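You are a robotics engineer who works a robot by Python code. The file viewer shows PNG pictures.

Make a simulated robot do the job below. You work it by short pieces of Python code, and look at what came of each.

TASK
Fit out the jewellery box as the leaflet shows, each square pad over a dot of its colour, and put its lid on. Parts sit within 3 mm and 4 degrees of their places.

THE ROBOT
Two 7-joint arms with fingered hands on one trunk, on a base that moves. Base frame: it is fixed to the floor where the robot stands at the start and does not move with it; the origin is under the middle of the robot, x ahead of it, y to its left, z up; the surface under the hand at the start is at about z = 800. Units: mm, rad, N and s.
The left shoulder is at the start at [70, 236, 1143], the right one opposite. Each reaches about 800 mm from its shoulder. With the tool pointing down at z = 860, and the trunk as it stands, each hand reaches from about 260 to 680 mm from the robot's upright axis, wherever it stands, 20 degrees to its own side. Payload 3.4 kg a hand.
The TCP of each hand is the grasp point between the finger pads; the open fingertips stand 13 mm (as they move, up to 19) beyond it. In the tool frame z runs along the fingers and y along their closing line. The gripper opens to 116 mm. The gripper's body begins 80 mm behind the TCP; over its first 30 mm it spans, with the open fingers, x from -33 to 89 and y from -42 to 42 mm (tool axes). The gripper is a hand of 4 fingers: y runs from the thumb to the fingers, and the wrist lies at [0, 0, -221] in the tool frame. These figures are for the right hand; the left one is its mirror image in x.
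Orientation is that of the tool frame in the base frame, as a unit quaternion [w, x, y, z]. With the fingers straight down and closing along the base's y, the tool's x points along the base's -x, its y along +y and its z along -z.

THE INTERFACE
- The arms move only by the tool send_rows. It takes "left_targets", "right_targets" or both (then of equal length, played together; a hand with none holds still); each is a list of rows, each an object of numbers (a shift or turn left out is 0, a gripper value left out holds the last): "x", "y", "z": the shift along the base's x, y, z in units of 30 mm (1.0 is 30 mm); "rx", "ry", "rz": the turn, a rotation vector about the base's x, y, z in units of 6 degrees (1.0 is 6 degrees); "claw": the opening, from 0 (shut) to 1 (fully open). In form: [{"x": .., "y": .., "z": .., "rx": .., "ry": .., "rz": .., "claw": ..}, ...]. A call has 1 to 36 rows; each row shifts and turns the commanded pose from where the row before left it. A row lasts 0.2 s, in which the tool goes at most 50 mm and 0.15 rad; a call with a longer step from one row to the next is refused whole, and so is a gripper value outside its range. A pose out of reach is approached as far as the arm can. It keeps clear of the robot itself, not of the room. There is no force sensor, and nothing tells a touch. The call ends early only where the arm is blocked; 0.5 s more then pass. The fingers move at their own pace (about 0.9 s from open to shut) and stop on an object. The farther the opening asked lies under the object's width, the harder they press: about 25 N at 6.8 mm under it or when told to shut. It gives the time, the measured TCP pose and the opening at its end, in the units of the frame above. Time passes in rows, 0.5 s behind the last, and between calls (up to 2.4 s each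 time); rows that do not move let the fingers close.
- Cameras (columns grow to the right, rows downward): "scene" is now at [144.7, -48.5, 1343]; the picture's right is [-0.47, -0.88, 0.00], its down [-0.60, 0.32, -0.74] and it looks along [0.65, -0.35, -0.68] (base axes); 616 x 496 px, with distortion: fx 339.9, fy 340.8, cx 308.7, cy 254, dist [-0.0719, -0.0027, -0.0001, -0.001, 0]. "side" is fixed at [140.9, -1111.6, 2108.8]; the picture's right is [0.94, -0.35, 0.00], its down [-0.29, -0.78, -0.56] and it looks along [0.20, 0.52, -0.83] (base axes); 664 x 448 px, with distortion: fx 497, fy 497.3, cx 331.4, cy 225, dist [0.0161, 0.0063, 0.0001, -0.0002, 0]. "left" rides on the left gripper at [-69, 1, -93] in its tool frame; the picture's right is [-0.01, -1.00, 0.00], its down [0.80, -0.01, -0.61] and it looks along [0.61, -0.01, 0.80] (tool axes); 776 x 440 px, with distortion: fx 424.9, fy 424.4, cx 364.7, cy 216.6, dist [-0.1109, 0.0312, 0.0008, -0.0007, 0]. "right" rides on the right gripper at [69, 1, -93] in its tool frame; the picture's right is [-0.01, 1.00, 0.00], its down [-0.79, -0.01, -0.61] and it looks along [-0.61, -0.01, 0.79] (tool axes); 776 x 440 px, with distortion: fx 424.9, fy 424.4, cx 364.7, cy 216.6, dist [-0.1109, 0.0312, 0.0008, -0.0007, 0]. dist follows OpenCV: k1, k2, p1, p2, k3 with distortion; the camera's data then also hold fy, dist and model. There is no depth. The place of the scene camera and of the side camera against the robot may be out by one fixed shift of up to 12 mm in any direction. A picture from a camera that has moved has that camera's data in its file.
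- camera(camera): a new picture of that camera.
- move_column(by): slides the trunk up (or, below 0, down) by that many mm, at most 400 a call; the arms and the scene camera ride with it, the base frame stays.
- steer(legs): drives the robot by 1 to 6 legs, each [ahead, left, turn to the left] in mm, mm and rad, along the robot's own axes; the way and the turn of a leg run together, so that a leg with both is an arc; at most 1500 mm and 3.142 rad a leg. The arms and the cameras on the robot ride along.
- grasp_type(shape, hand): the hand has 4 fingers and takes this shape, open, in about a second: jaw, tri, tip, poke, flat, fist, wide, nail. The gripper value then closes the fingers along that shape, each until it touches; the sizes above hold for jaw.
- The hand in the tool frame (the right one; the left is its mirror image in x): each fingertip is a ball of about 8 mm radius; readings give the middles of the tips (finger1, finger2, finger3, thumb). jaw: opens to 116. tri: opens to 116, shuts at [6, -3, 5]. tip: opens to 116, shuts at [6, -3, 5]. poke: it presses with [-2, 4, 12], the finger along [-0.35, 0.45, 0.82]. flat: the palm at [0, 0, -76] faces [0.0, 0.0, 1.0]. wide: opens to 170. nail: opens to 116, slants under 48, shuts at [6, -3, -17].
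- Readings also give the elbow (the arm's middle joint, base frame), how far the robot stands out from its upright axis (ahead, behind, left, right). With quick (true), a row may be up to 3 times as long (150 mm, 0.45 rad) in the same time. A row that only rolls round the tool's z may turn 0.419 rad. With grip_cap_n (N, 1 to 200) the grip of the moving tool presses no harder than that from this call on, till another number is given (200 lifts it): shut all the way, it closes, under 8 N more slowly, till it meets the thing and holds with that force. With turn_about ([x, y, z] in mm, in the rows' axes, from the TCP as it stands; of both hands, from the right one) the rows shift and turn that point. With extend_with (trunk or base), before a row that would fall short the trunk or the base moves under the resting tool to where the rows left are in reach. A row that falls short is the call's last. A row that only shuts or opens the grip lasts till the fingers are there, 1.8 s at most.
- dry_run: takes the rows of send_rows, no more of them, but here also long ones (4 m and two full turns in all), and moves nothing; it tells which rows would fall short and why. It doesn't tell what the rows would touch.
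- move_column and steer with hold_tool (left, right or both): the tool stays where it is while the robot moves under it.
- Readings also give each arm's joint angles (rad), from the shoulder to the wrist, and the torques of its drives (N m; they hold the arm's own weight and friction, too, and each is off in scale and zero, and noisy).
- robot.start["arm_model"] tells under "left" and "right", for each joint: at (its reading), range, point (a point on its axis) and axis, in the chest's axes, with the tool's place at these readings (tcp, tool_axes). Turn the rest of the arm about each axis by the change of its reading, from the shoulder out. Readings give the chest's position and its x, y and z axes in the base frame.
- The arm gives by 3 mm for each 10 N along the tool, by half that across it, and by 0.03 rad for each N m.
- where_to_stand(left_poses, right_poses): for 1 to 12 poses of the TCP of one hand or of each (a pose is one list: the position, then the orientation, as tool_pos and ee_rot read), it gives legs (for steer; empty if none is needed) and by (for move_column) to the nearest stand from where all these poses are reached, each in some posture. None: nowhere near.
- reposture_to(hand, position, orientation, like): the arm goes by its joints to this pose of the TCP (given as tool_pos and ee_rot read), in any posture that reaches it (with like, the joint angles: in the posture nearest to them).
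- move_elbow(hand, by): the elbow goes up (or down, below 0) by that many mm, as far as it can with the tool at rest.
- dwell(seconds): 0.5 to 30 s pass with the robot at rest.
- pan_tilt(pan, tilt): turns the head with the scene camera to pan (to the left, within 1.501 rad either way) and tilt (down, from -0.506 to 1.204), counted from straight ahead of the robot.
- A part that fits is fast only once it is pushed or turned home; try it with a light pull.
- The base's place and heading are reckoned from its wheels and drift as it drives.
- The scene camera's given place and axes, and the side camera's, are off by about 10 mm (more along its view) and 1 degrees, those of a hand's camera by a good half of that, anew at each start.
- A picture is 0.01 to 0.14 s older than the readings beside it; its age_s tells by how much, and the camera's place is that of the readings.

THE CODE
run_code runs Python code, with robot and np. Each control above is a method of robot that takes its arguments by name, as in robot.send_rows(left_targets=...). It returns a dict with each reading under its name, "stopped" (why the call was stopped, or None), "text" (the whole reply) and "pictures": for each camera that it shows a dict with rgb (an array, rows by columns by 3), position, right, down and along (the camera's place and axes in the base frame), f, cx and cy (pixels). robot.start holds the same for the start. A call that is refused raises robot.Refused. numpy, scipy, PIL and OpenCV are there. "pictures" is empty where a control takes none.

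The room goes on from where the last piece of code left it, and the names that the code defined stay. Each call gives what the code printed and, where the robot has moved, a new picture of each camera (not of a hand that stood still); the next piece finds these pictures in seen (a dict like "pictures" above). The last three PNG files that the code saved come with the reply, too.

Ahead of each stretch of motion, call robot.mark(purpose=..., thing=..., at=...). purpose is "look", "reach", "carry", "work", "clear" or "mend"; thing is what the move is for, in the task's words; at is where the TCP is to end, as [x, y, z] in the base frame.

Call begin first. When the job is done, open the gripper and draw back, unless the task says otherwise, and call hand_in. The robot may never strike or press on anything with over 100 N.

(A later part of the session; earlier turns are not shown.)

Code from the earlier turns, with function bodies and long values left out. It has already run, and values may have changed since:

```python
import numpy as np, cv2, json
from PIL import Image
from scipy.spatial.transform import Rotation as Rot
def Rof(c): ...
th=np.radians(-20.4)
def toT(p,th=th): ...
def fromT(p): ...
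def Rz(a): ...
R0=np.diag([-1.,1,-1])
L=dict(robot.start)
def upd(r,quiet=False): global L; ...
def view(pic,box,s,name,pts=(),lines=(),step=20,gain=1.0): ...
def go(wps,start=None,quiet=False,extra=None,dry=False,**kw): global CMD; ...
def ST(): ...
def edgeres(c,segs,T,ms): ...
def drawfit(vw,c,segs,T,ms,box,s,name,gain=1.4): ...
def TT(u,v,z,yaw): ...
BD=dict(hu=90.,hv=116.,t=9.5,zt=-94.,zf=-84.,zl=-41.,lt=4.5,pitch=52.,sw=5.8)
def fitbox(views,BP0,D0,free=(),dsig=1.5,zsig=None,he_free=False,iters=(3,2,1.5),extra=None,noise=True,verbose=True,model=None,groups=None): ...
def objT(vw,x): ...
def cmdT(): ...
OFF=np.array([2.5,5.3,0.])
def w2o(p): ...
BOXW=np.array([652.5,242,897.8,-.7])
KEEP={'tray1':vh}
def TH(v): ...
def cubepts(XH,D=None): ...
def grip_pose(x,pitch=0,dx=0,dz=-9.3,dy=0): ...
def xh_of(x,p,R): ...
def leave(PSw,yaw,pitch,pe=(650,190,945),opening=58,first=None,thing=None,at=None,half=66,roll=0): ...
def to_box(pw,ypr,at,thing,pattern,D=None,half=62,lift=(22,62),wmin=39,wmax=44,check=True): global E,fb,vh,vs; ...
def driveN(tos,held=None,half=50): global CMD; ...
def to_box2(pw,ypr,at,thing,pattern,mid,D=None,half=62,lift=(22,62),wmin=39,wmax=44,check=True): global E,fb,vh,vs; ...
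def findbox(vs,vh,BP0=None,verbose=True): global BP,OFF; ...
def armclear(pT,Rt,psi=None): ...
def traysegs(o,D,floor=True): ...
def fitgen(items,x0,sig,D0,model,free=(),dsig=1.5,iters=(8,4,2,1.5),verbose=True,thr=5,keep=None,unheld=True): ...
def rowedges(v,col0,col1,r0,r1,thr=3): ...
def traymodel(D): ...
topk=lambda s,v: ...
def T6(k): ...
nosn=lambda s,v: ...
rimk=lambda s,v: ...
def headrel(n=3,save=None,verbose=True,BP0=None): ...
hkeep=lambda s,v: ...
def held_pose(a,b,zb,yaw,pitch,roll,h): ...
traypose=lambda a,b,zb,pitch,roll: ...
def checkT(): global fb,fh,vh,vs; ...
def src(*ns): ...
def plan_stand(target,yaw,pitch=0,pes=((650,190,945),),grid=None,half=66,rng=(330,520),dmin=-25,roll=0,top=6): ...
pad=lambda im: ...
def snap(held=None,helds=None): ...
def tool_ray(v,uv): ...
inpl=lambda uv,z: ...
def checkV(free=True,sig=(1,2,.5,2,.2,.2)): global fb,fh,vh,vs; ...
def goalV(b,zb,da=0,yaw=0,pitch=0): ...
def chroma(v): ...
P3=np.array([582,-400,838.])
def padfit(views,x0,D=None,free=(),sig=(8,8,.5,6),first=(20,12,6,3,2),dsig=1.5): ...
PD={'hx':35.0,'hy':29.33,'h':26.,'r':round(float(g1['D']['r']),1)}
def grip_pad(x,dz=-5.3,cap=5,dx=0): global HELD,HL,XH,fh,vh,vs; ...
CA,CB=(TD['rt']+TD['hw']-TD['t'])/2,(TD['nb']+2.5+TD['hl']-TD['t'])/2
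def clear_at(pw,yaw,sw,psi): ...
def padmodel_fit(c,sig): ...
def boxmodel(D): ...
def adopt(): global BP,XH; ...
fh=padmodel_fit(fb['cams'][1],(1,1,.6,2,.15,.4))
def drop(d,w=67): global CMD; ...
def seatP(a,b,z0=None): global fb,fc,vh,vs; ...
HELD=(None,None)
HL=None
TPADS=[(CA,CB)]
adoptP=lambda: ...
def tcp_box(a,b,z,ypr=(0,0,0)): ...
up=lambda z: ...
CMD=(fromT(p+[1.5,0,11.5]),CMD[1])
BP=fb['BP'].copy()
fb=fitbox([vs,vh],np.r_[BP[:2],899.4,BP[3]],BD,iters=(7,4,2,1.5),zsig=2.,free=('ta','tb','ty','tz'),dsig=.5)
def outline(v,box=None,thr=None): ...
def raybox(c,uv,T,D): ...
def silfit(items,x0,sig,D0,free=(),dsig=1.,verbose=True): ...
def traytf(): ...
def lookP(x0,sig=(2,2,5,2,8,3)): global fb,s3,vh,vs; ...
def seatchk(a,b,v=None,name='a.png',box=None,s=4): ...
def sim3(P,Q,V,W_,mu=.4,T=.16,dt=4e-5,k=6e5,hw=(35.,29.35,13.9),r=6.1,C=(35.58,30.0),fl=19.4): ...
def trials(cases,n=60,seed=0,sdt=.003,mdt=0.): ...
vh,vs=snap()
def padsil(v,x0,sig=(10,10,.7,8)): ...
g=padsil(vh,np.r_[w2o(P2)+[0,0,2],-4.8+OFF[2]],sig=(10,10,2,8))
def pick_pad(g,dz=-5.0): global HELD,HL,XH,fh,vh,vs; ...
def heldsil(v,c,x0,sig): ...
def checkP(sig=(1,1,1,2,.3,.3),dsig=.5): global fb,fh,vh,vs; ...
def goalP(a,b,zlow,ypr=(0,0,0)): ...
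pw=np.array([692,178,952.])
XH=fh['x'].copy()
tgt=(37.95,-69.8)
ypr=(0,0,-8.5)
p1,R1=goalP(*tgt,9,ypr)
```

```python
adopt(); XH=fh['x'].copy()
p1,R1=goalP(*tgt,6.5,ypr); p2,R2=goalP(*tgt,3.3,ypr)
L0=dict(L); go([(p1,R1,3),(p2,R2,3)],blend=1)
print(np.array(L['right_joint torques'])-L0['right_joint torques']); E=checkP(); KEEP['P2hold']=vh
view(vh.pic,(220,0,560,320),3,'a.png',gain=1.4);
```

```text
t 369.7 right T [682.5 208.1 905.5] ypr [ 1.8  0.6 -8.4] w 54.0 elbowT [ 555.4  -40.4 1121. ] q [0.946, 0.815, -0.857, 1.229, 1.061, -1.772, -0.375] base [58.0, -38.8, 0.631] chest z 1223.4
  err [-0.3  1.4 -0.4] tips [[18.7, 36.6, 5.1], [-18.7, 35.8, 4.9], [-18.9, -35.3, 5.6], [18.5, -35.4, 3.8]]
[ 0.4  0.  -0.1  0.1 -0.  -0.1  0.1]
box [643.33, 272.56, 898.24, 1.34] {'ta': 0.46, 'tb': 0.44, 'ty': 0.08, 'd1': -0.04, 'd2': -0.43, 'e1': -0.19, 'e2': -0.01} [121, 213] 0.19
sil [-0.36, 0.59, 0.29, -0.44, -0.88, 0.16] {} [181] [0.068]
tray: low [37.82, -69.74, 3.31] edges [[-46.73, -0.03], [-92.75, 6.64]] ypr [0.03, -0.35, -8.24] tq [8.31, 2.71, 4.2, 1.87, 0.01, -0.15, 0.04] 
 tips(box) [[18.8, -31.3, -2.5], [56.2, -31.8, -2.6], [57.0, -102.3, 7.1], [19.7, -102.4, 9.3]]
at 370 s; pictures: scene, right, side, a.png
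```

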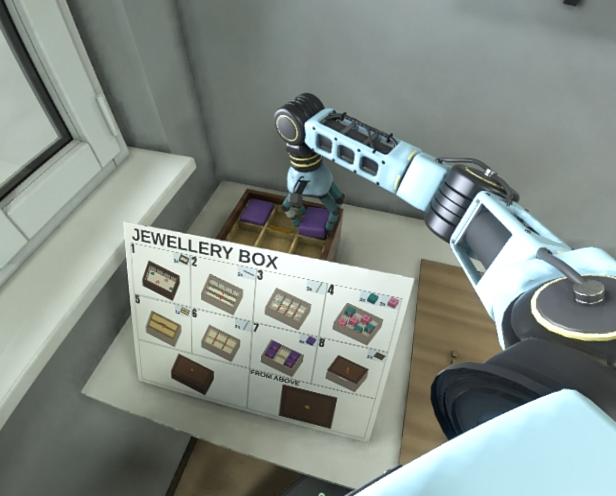

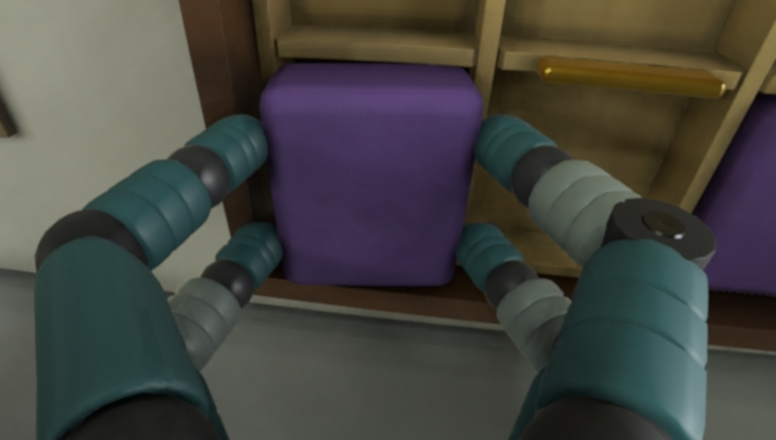

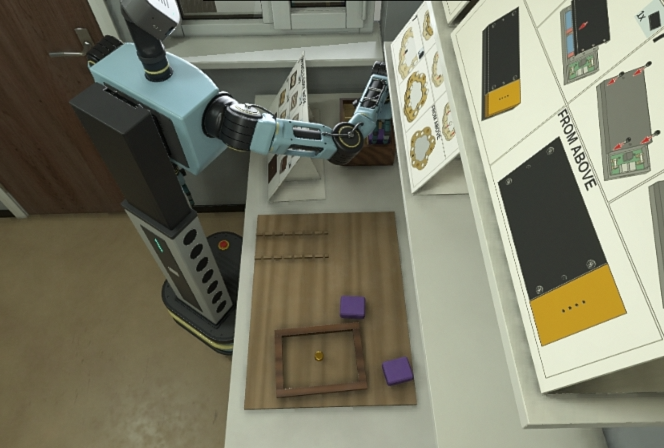

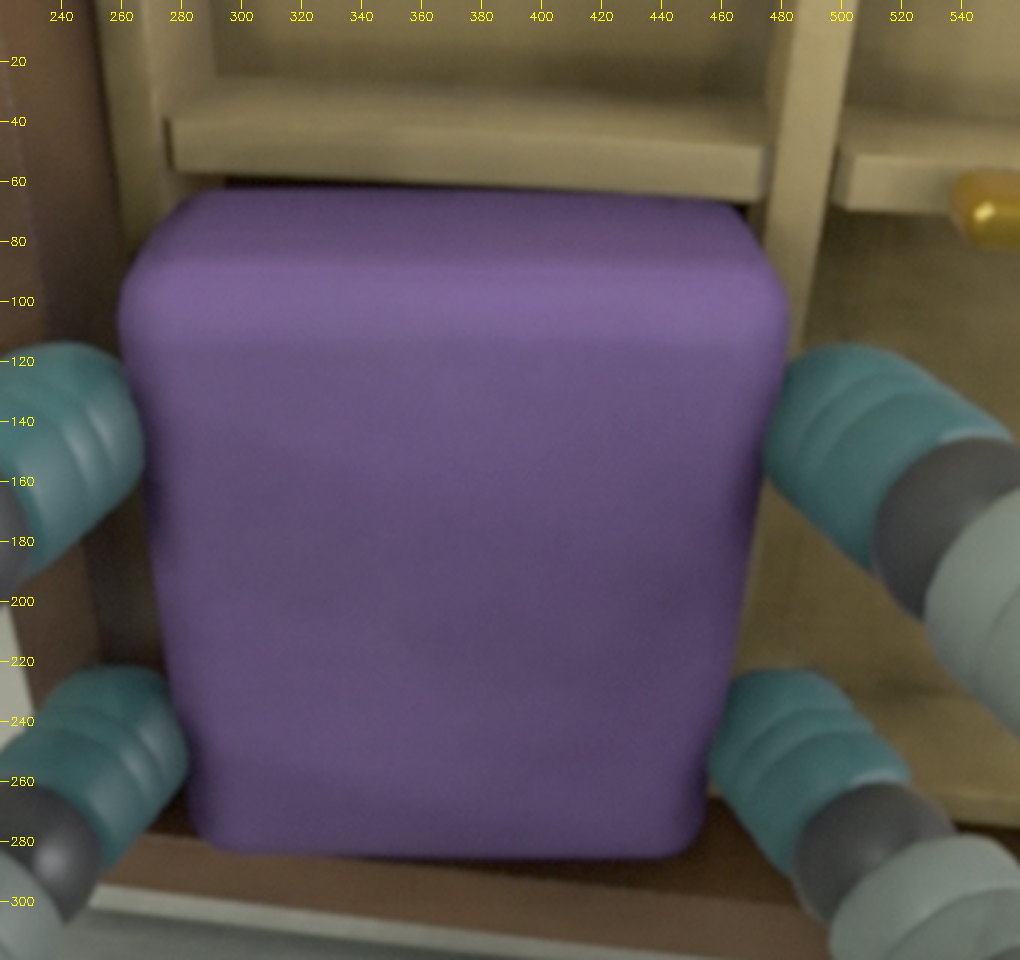

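```python
adopt()
def letgo(w=64,up=.6):
    global CMD
    p=cmdT()+[0,0,up]; r=upd(robot.send_rows(right_targets=[{'z':up/30,'claw':w/116},{'x':0.}]),True); CMD=(fromT(p),CMD[1]); print('width',L['right_grip_width'],r.get('stopped'),L['right_joint torques'])
robot.mark(purpose='clear',thing='purple pad',at=[float(q) for q in fromT(cmdT()+[0,0,30])])
letgo(); HELD=(None,None); HL=None; TPADS.append((CA,-CB))
lookP([CA,-CB,10,0,0,0]); KEEP['P2rel']=vh
f0,f1=seatchk(CA,-CB-.2,name='b.png')
```

```text
width 63.4 None [8.39, 3.46, 4.53, 2.04, -0.03, -0.15, 0.0]
box [[643.16, 273.16, 898.56, 1.28]] {'ta': np.float64(0.56), 'tb': np.float64(0.43), 'ty': np.float64(0.15)} n [133, 279] mad [0.13, 0.2]
tcp in box [ 38.1 -67.2   8. ]
sil [39.7, -67.54, 16.29, 0.24, 1.32, 0.47] {} [234] [0.071]
fit [38.24, -69.84, 11.8, 0.04, 0.02, 0.37] {} [57] [0.6]
fit [38.18, -69.58, 11.03, 0.08, 1.02, 0.56] {} [40] [0.25]
at 371 s; pictures: scene, right, side, a.png, b.png
```

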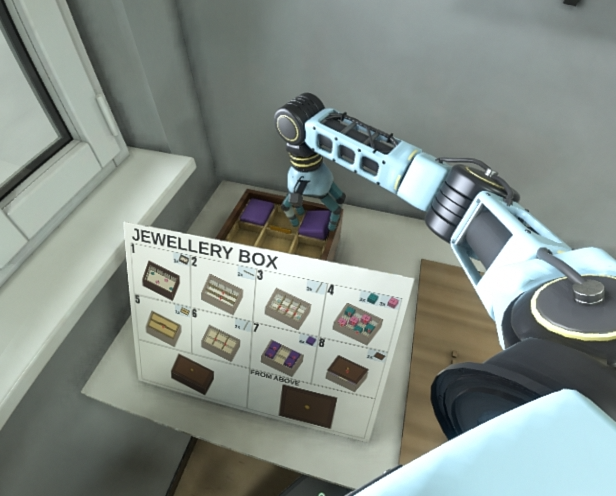

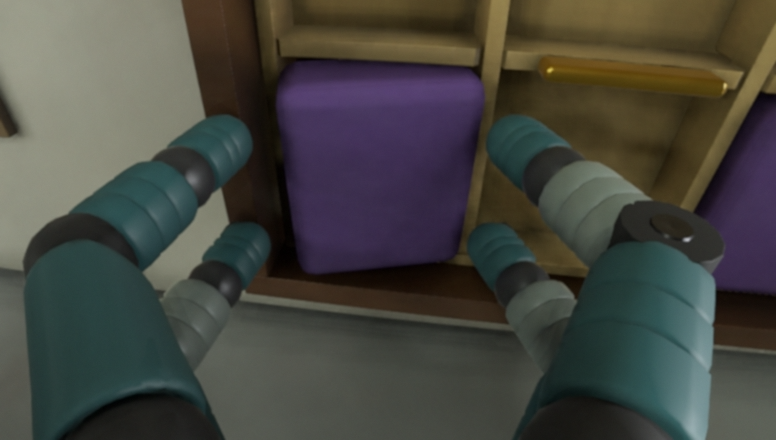

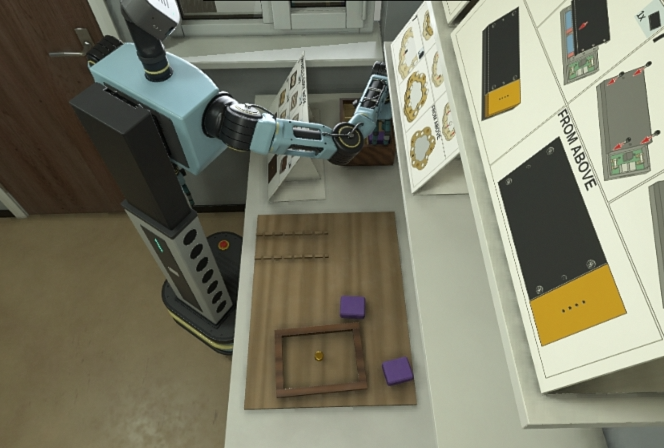

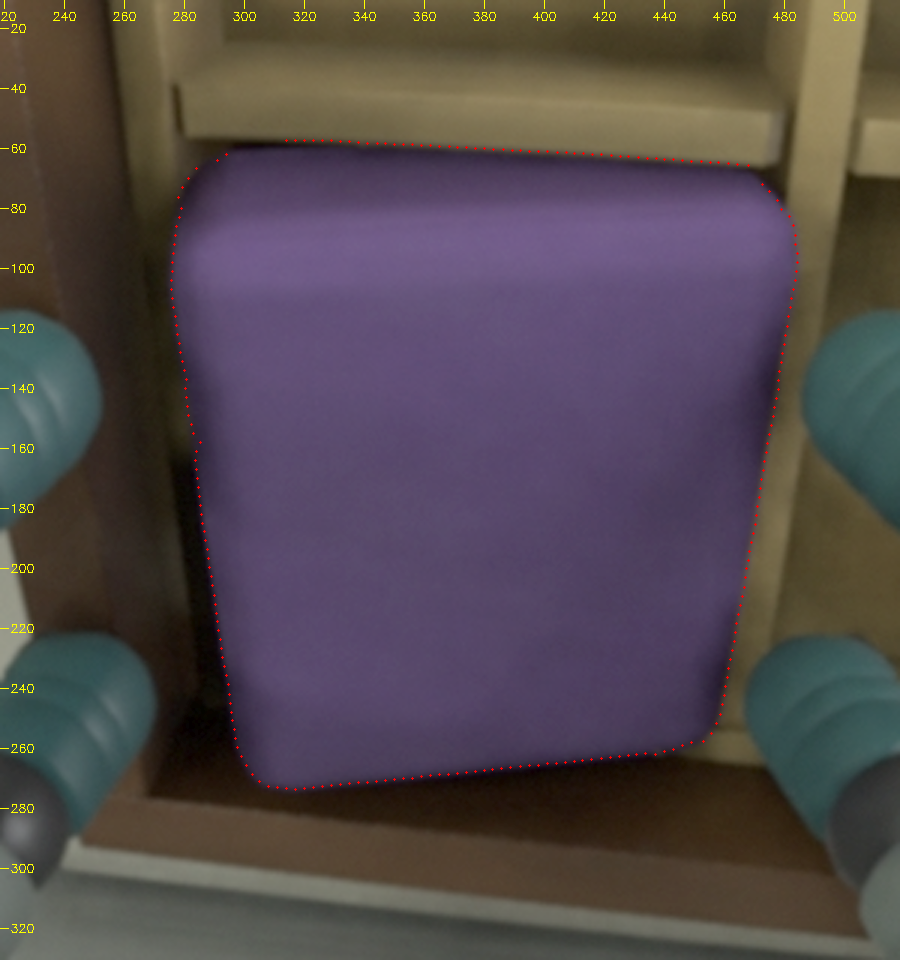

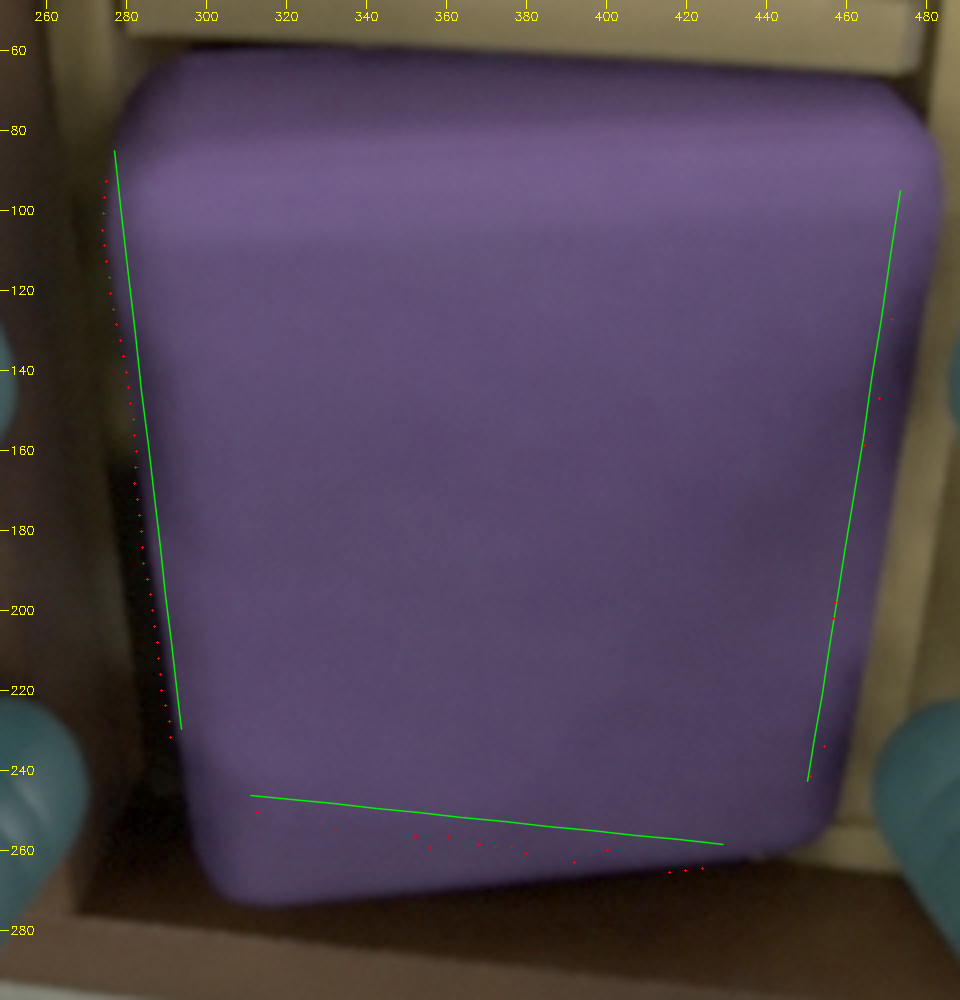

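```python
uv=outline(vh,(250,40,500,290)); uv=uv[(uv[:,1]>70)|(uv[:,0]<300)]
s3=silfit([(uv,fb['cams'][1],traytf())],[38.1,-65,16,0,0,-17],[2,3,5,2,4,6],PD)
x=s3['x']; Rr=Rot.from_euler('ZYX',x[3:],degrees=True).as_matrix()
for sa in(1,-1):
    for sb in(1,-1): print(sa,sb,'low',(x[:3]+Rr@[sa*28.9,sb*23.25,-21.7]).round(2),'top flat end',(x[:3]+Rr@[sa*28.9,sb*23.25,0]).round(2))
view(vs.pic,(285,190,345,250),12,'a.png',gain=1.4);
```

```text
sil [38.86, -64.05, 16.12, 0.34, 2.14, -15.94] {} [182] [0.065]
1 1 low [ 66.6 -47.5 -12.2] top flat end [ 67.4 -41.5   8.7]
1 -1 low [ 67.4 -92.2   0.6] top flat end [ 68.1 -86.2  21.4]
-1 1 low [  8.9 -47.8 -10. ] top flat end [  9.6 -41.9  10.8]
-1 -1 low [  9.6 -92.5   2.7] top flat end [ 10.3 -86.6  23.6]
at 371 s; pictures: a.png
```

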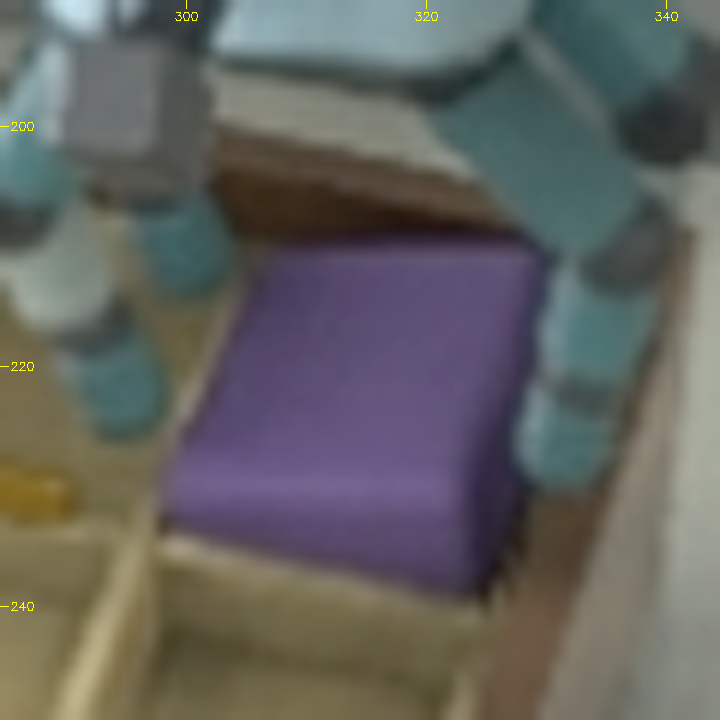

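```python
Rb,tb=TT(*fb['BP']); tips=np.array([Rb.T@(vh.p+vh.R@np.array(t)-tb) for t in [(19,-39.8,4.8),(-19,-39.8,4.8)]]); t0=tips.mean(0); print(tips.round(1))
Rz_=Rz(np.radians(fb['BP'][3])); p=cmdT(); P_=lambda b,z:p+Rz_@[0,b-t0[1],z-t0[2]]
robot.mark(purpose='work',thing='purple pad',at=[float(q) for q in fromT(P_(-89,9.3))])
L0=dict(L); BP=fb['BP'].copy()
go([(P_(t0[1]+1,17),None,9),(P_(-80,17),None,12),(P_(-80,9.5),None,4),(P_(-89,9.3),None,2)],blend=2,grip_cap_n=200)
print(np.array(L['right_joint torques'])-L0['right_joint torques'])
lookP([38.1,-68,12,0,0,-5],sig=(2,3,6,2,4,10)); view(vs.pic,(285,190,345,250),10,'b.png',gain=1.4);
```

```text
[[  19.5 -107.5    9.2]
 [  57.5 -107.2    8.8]]
t 373.4 right T [682.9 226.  906.4] ypr [ 1.8  0.6 -8.4] w 65.6 elbowT [ 555.1  -18.9 1123.2] q [0.991, 0.745, -0.869, 1.138, 1.03, -1.773, -0.394] base [58.0, -38.8, 0.631] chest z 1223.4
  err [ 0.5  0.9 -0.4] tips [[19.0, 40.5, 4.6], [-18.7, 39.8, 4.7], [-19.6, -39.7, 4.5], [19.0, -41.2, 4.5]]
[ 0.1 -0.2 -0.2  0.4  0.   0.1  0. ]
box [[642.46, 272.58, 897.44, 1.13]] {'ta': np.float64(-0.1), 'tb': np.float64(0.38), 'ty': np.float64(0.09)} n [148, 427] mad [0.2, 0.36]
tcp in box [ 39.  -48.3   9.4]
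sil [43.14, -69.07, 7.83, -0.73, 8.22, -2.03] {} [165] [0.09]
at 373 s; pictures: scene, right, side, a.png, b.png
```

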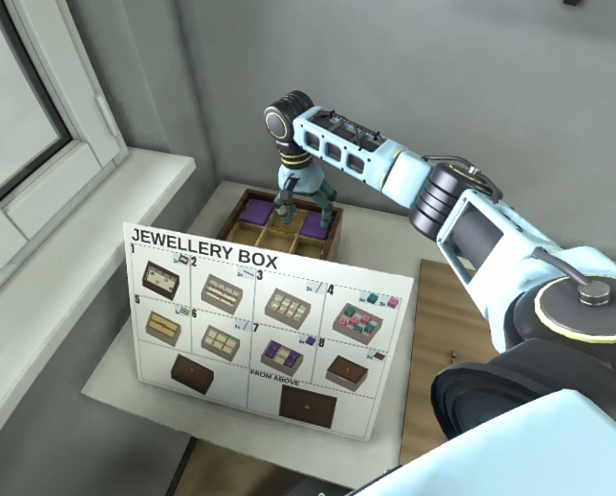

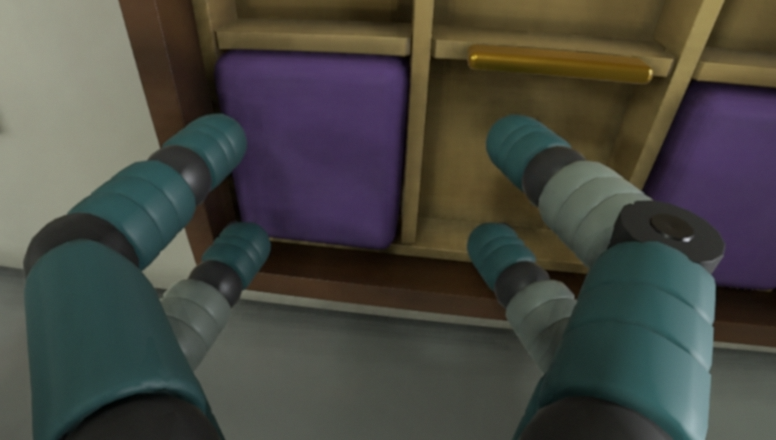

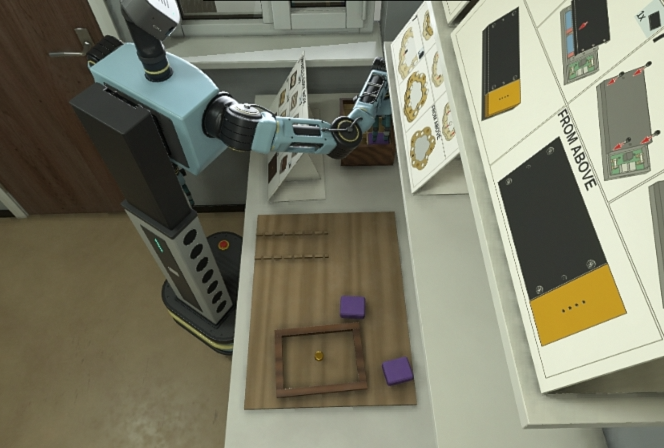

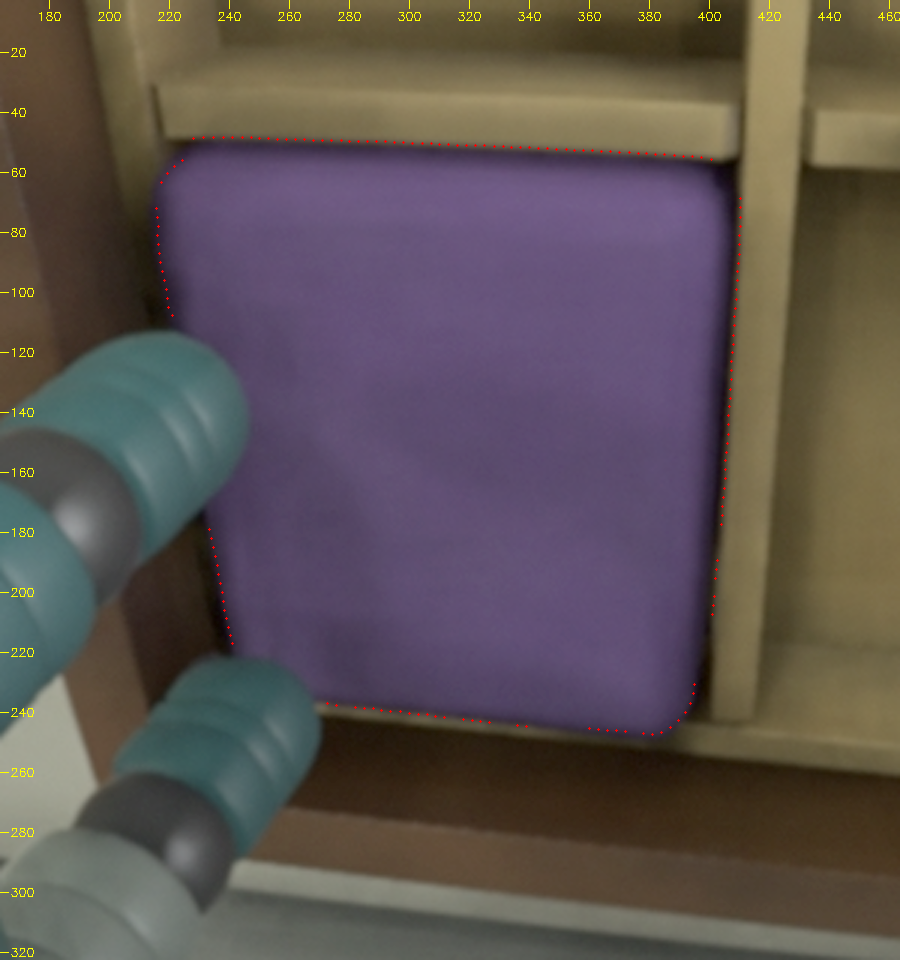

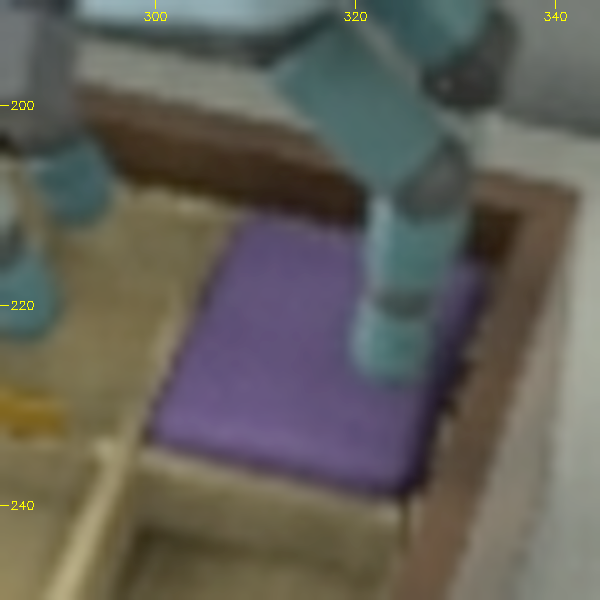

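```python
fb=fitbox([vs,vh],BP,BD,iters=(4,2,1.5),zsig=3.,free=('ta','tb','ty','d1','d2'),dsig=.5); KEEP['P2seat']=vh
f0,f1=seatchk(CA,-CB-.2,name='a.png'); f0,f1=seatchk(CA,CB,name='b.png',box=(620,50,776,320))
G=[(u,v,p) for u in(-20,10,35,55) for v in(-150,-120,-90,-60) for p in(0,5,10,15)]
o=plan_stand(P3,-3.4,pes=((660,205,945),(640,200,945)),grid=G,half=70,rng=(345,520),top=8)
```

```text
box [[641.95, 272.86, 898.33, 1.2]] {'ta': np.float64(0.41), 'tb': np.float64(-0.5), 'ty': np.float64(0.04), 'd1': np.float64(-0.26), 'd2': np.float64(0.15)} n [152, 445] mad [0.2, 0.25]
fit [37.53, -70.58, 8.94, -0.8, 0.64, -0.59] {} [44] [0.24]
fit [38.08, -69.73, 9.37, -0.16, -1.08, -0.4] {} [44] [0.13]
fit [38.16, 69.44, 9.95, -0.01, -0.44, 0.14] {} [5] [0.17]
fit [38.13, 69.44, 9.16, -0.0, -0.22, 0.01] {} [5] [0.03]
(303, [55, -60, 5], (660, 205, 945), {'leaf': 98, 'wall': 86, 'shelf': 66, 'box': 32, 'lowshelf': 35, 'sill': 54}, [609.0, -356.0, 945.0], (453, -19))
(311, [35, -60, 5], (660, 205, 945), {'leaf': 98, 'wall': 95, 'shelf': 66, 'box': 32, 'lowshelf': 40, 'sill': 56}, [589.0, -356.0, 945.0], (473, -19))
(311, [55, -60, 5], (640, 200, 945), {'leaf': 98, 'wall': 107, 'shelf': 66, 'box': 32, 'lowshelf': 35, 'sill': 54}, [592.0, -345.0, 945.0], (453, -19))
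(318, [55, -90, 5], (640, 200, 945), {'leaf': 98, 'wall': 104, 'shelf': 66, 'box': 32, 'lowshelf': 32, 'sill': 75}, [592.0, -375.0, 945.0], (447, -15))
(330, [35, -60, 5], (640, 200, 945), {'leaf': 98, 'wall': 115, 'shelf': 66, 'box': 32, 'lowshelf': 40, 'sill': 56}, [572.0, -345.0, 945.0], (473, -19))
(332, [35, -90, 10], (660, 205, 945), {'leaf': 98, 'wall': 92, 'shelf': 66, 'box': 32, 'lowshelf': 39, 'sill': 81}, [613.0, -337.0, 945.0], (449, -21))
(332, [55, -90, 5], (660, 205, 945), {'leaf': 98, 'wall': 83, 'shelf': 66, 'box': 32, 'lowshelf': 32, 'sill': 75}, [609.0, -386.0, 945.0], (447, -15))
(336, [35, -120, 10], (640, 200, 945), {'leaf': 93, 'wall': 109, 'shelf': 66, 'box': 32, 'lowshelf': 37, 'sill': 99}, [595.0, -357.0, 945.0], (444, -18))
at 373 s; pictures: a.png, b.png
```

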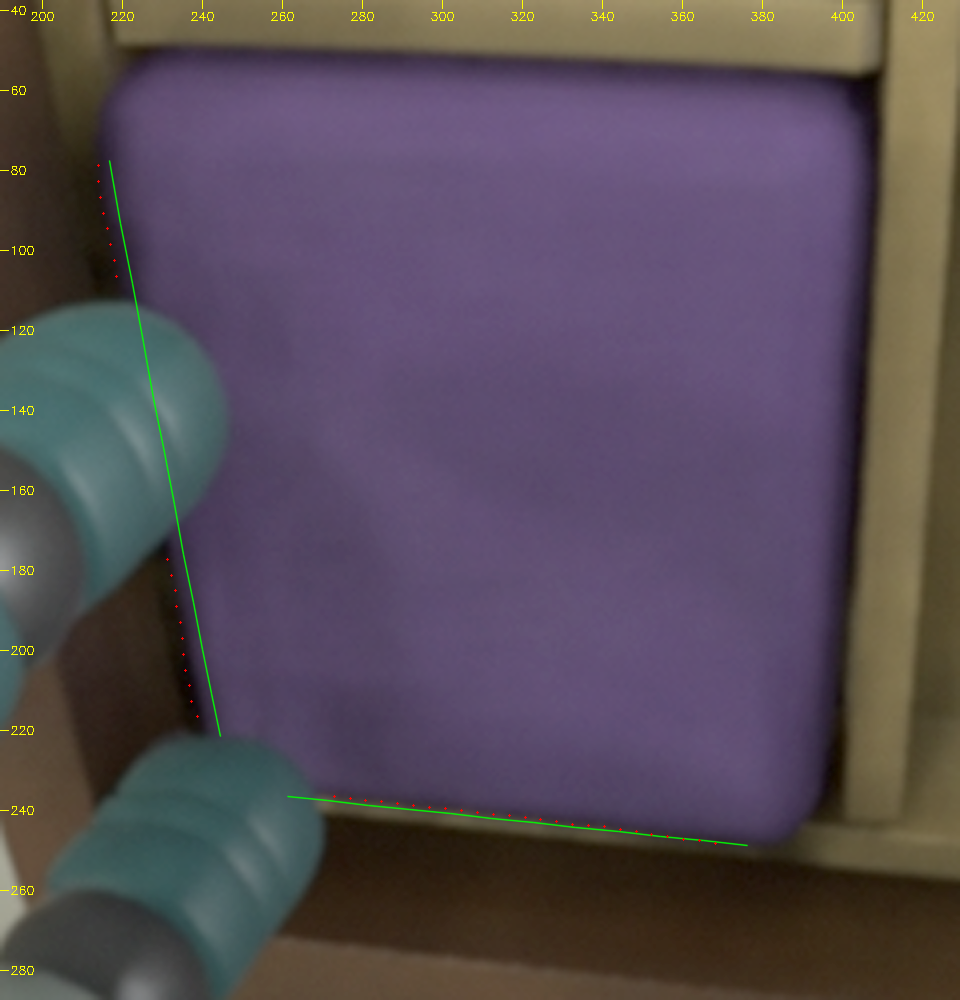

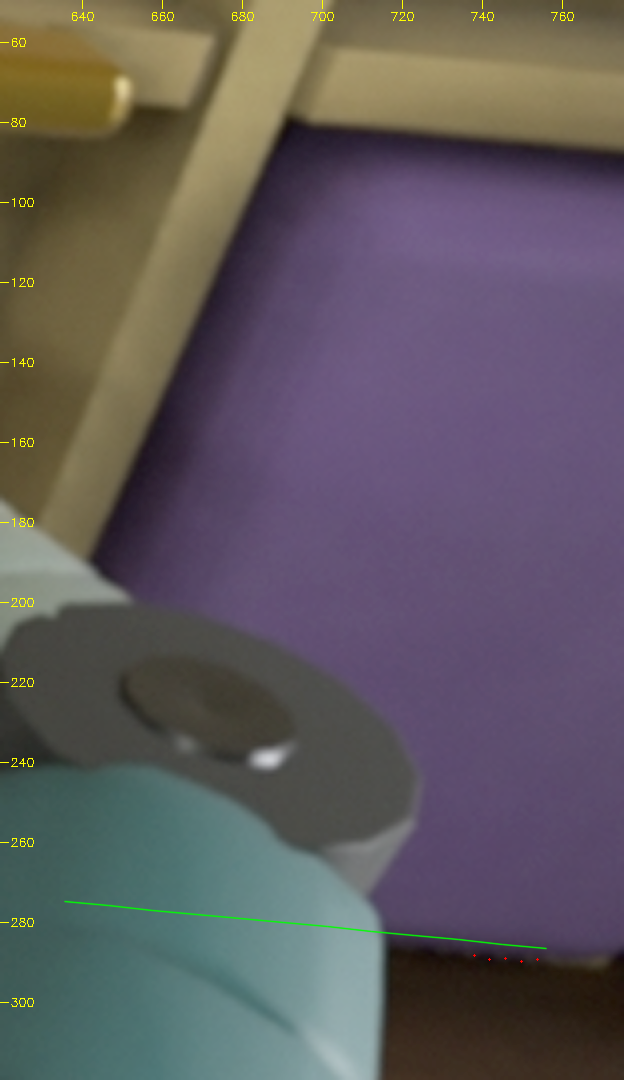

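```python
BD.update({k:float(fb['D'][k]) for k in('ta','tb','ty','d1','d2')}); pe=(634,196,945); PSw=[30,-100,5]
robot.mark(purpose='clear',thing='purple pad',at=[float(q) for q in fromT(np.array(pe,float))])
p=cmdT()
vs=leave(PSw,-3.0,0,pe=pe,opening=74,first=[(p+[0,0,14],None,16),(p+[-4,-2,34],None,32)],thing='purple pad',at=P3,half=70)
vh,vs=snap(); KEEP['P3a']=vh; KEEP['P3a_s']=vs; KEEP['P3a_off']=(OFF.copy(),ST()); print(cmdT())
g=padsil(vh,np.r_[w2o(P3),-4.9+OFF[2]],sig=(10,10,2,8))
```

```text
plan {'leaf': 92, 'wall': 120, 'shelf': 66, 'box': 32, 'lowshelf': 38, 'sill': 83} [ 559.9 -382.5  945. ] (470, -14)
t 375.6 right T [634.6 195.8 944.6] ypr [46.4  0.3 -0.2] w 74.4 elbowT [ 565.6 -101.9 1132.1] q [0.838, 1.033, -0.789, 1.651, 1.229, -1.719, -0.946] base [58.0, -38.8, 0.631] chest z 1223.4
  err [ 0.6 -0.2 -0.4] tips [[18.8, 44.7, 5.1], [-19.2, 45.3, 5.2], [-19.0, -43.9, 4.6], [18.6, -44.9, 5.7]]
sweep {'leaf': 78, 'wall': 120, 'shelf': 66, 'box': 32, 'lowshelf': 38, 'sill': 83}
t 378.2 right T [ 557.1 -380.8  944.2] ypr [-3.3  0.4 -0.1] w 74.4 elbowT [ 288.  -519.9 1133.7] q [0.84, 1.031, -0.789, 1.646, 1.229, -1.721, -0.946] base [1.2, -95.8, -0.241] chest z 1224.5
stand [ 34.5 -89.4   6.6]
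  err [-4.   5.5 -0.8]
OFF [-0.21, 4.26, 2.11, 2.7] 284 mad 0.23
[ 557.1 -380.8  945. ]
sil [590.17, -379.77, 837.53, -2.8] {} [143] [0.093]
at 378 s; pictures: scene, right, left, side, a.png
```

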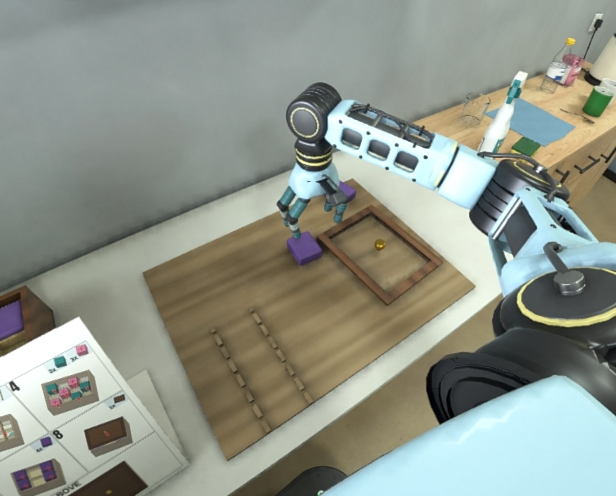

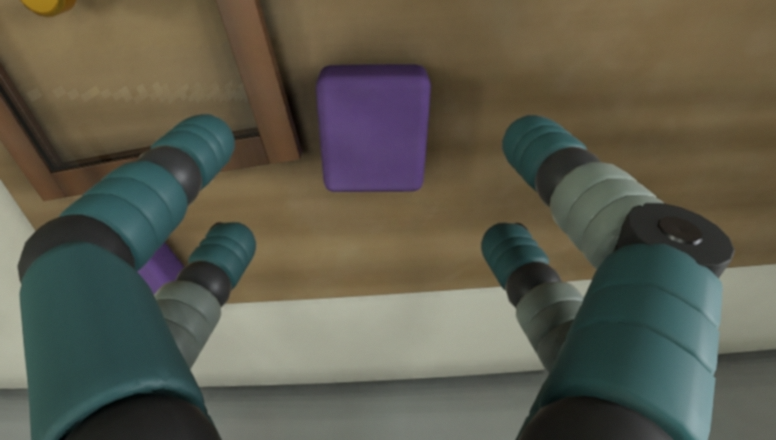

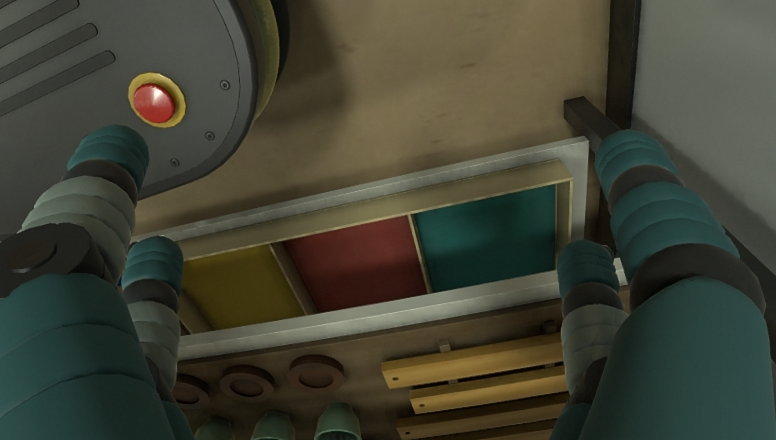

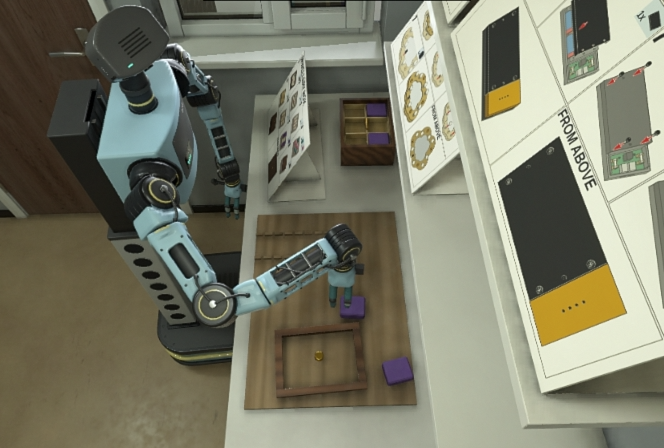

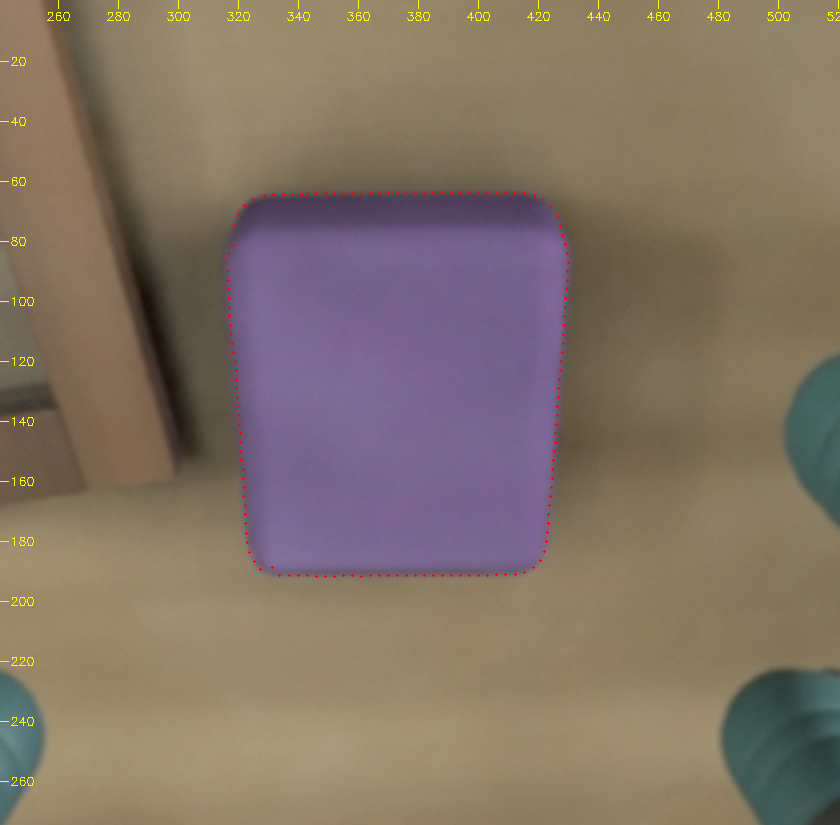

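```python
xp=g['x']; c=vh.cam()
for z in(822,825,828): print(z,inpl([299,157.5],z),inpl([279,80],z),inpl([256,2],z))
print(inpl([302,148],811.5))
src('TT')
view(vh.pic,(0,0,330,220),4,'a.png',gain=1.4);
print([ (k,KEEP[k].p.round().tolist()) for k in('T1b','T1c','T2a','T2b','T2c','P2a','P3a','t2pre','t3pre','lid3')])
```

```text
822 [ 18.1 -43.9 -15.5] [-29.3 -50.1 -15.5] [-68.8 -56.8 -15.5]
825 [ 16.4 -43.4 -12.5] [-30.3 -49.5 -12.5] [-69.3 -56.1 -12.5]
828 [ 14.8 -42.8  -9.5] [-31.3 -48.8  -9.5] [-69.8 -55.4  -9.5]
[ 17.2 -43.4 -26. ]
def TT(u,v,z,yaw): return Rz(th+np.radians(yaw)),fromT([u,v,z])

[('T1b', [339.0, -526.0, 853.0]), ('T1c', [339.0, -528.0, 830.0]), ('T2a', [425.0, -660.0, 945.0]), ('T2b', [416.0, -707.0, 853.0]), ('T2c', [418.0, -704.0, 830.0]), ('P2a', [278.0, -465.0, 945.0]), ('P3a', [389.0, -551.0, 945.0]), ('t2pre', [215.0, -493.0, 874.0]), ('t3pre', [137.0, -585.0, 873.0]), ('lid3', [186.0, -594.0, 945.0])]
at 378 s; pictures: a.png
```

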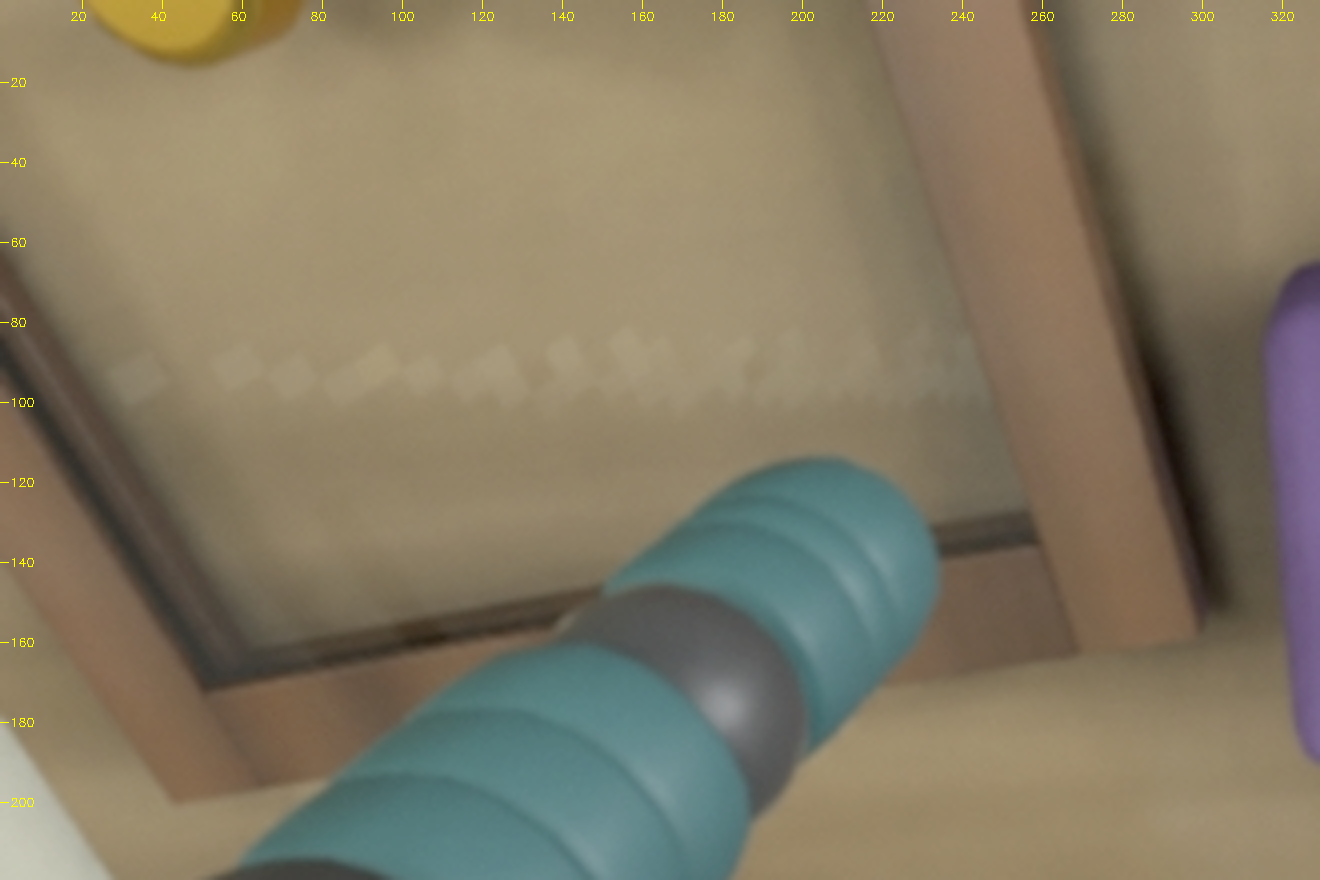

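```python
LD={'hl':116.5,'hw':90.4,'fw':20.,'ft':8.}
def lidmodel(D):
    hl,hw,fw,ft=[D[k] for k in('hl','hw','fw','ft')]; il,iw=hl-fw,hw-fw; S=[]
    for s in(1,-1):
        S+=[((-hl+2,s*hw,0),(hl-2,s*hw,0),None),((s*hl,-hw+2,0),(s*hl,hw-2,0),None),((-il+2,s*iw,0),(il-2,s*iw,0),None),((s*il,-iw+2,0),(s*il,iw-2,0),None)]
        S+=[((-hl+2,s*hw,-ft),(hl-2,s*hw,-ft),None),((s*hl,-hw+2,-ft),(s*hl,hw-2,-ft),None)]
        for e in(1,-1): S+=[((s*hl,e*hw,0),(s*hl,e*hw,-ft),None)]
    return S,[((-hl,-hw,-ft),(hl,hw,0))]
LW=np.array([485.3,-548.4,825,4.2])
def w2o_(p,o_,s_): c=np.array([s_[0],s_[1],0]); return Rz(np.radians(o_[2]))@(np.array(p[:3])+[o_[0],o_[1],0]-c)+c
ims=[]
for k,ko in[('T1b','T1a_off'),('T1c','T1a_off'),('T2a','T2a_off'),('T2c','T2a_off'),('P3a','P3a_off'),('t3pre','lid3_off')]:
    o_,s_=KEEP[ko]; v=KEEP[k]; x=np.r_[w2o_(LW,o_,s_),LW[3]+o_[2]]
    ims.append(drawfit(v,v.cam(),lidmodel(LD)[0],TT(*x),[],(0,0,776,440),1,None))
Image.fromarray(np.vstack([np.hstack(ims[i:i+2]) for i in(0,2,4)])).save('a.png')
```

```text
at 378 s; pictures: a.png
```

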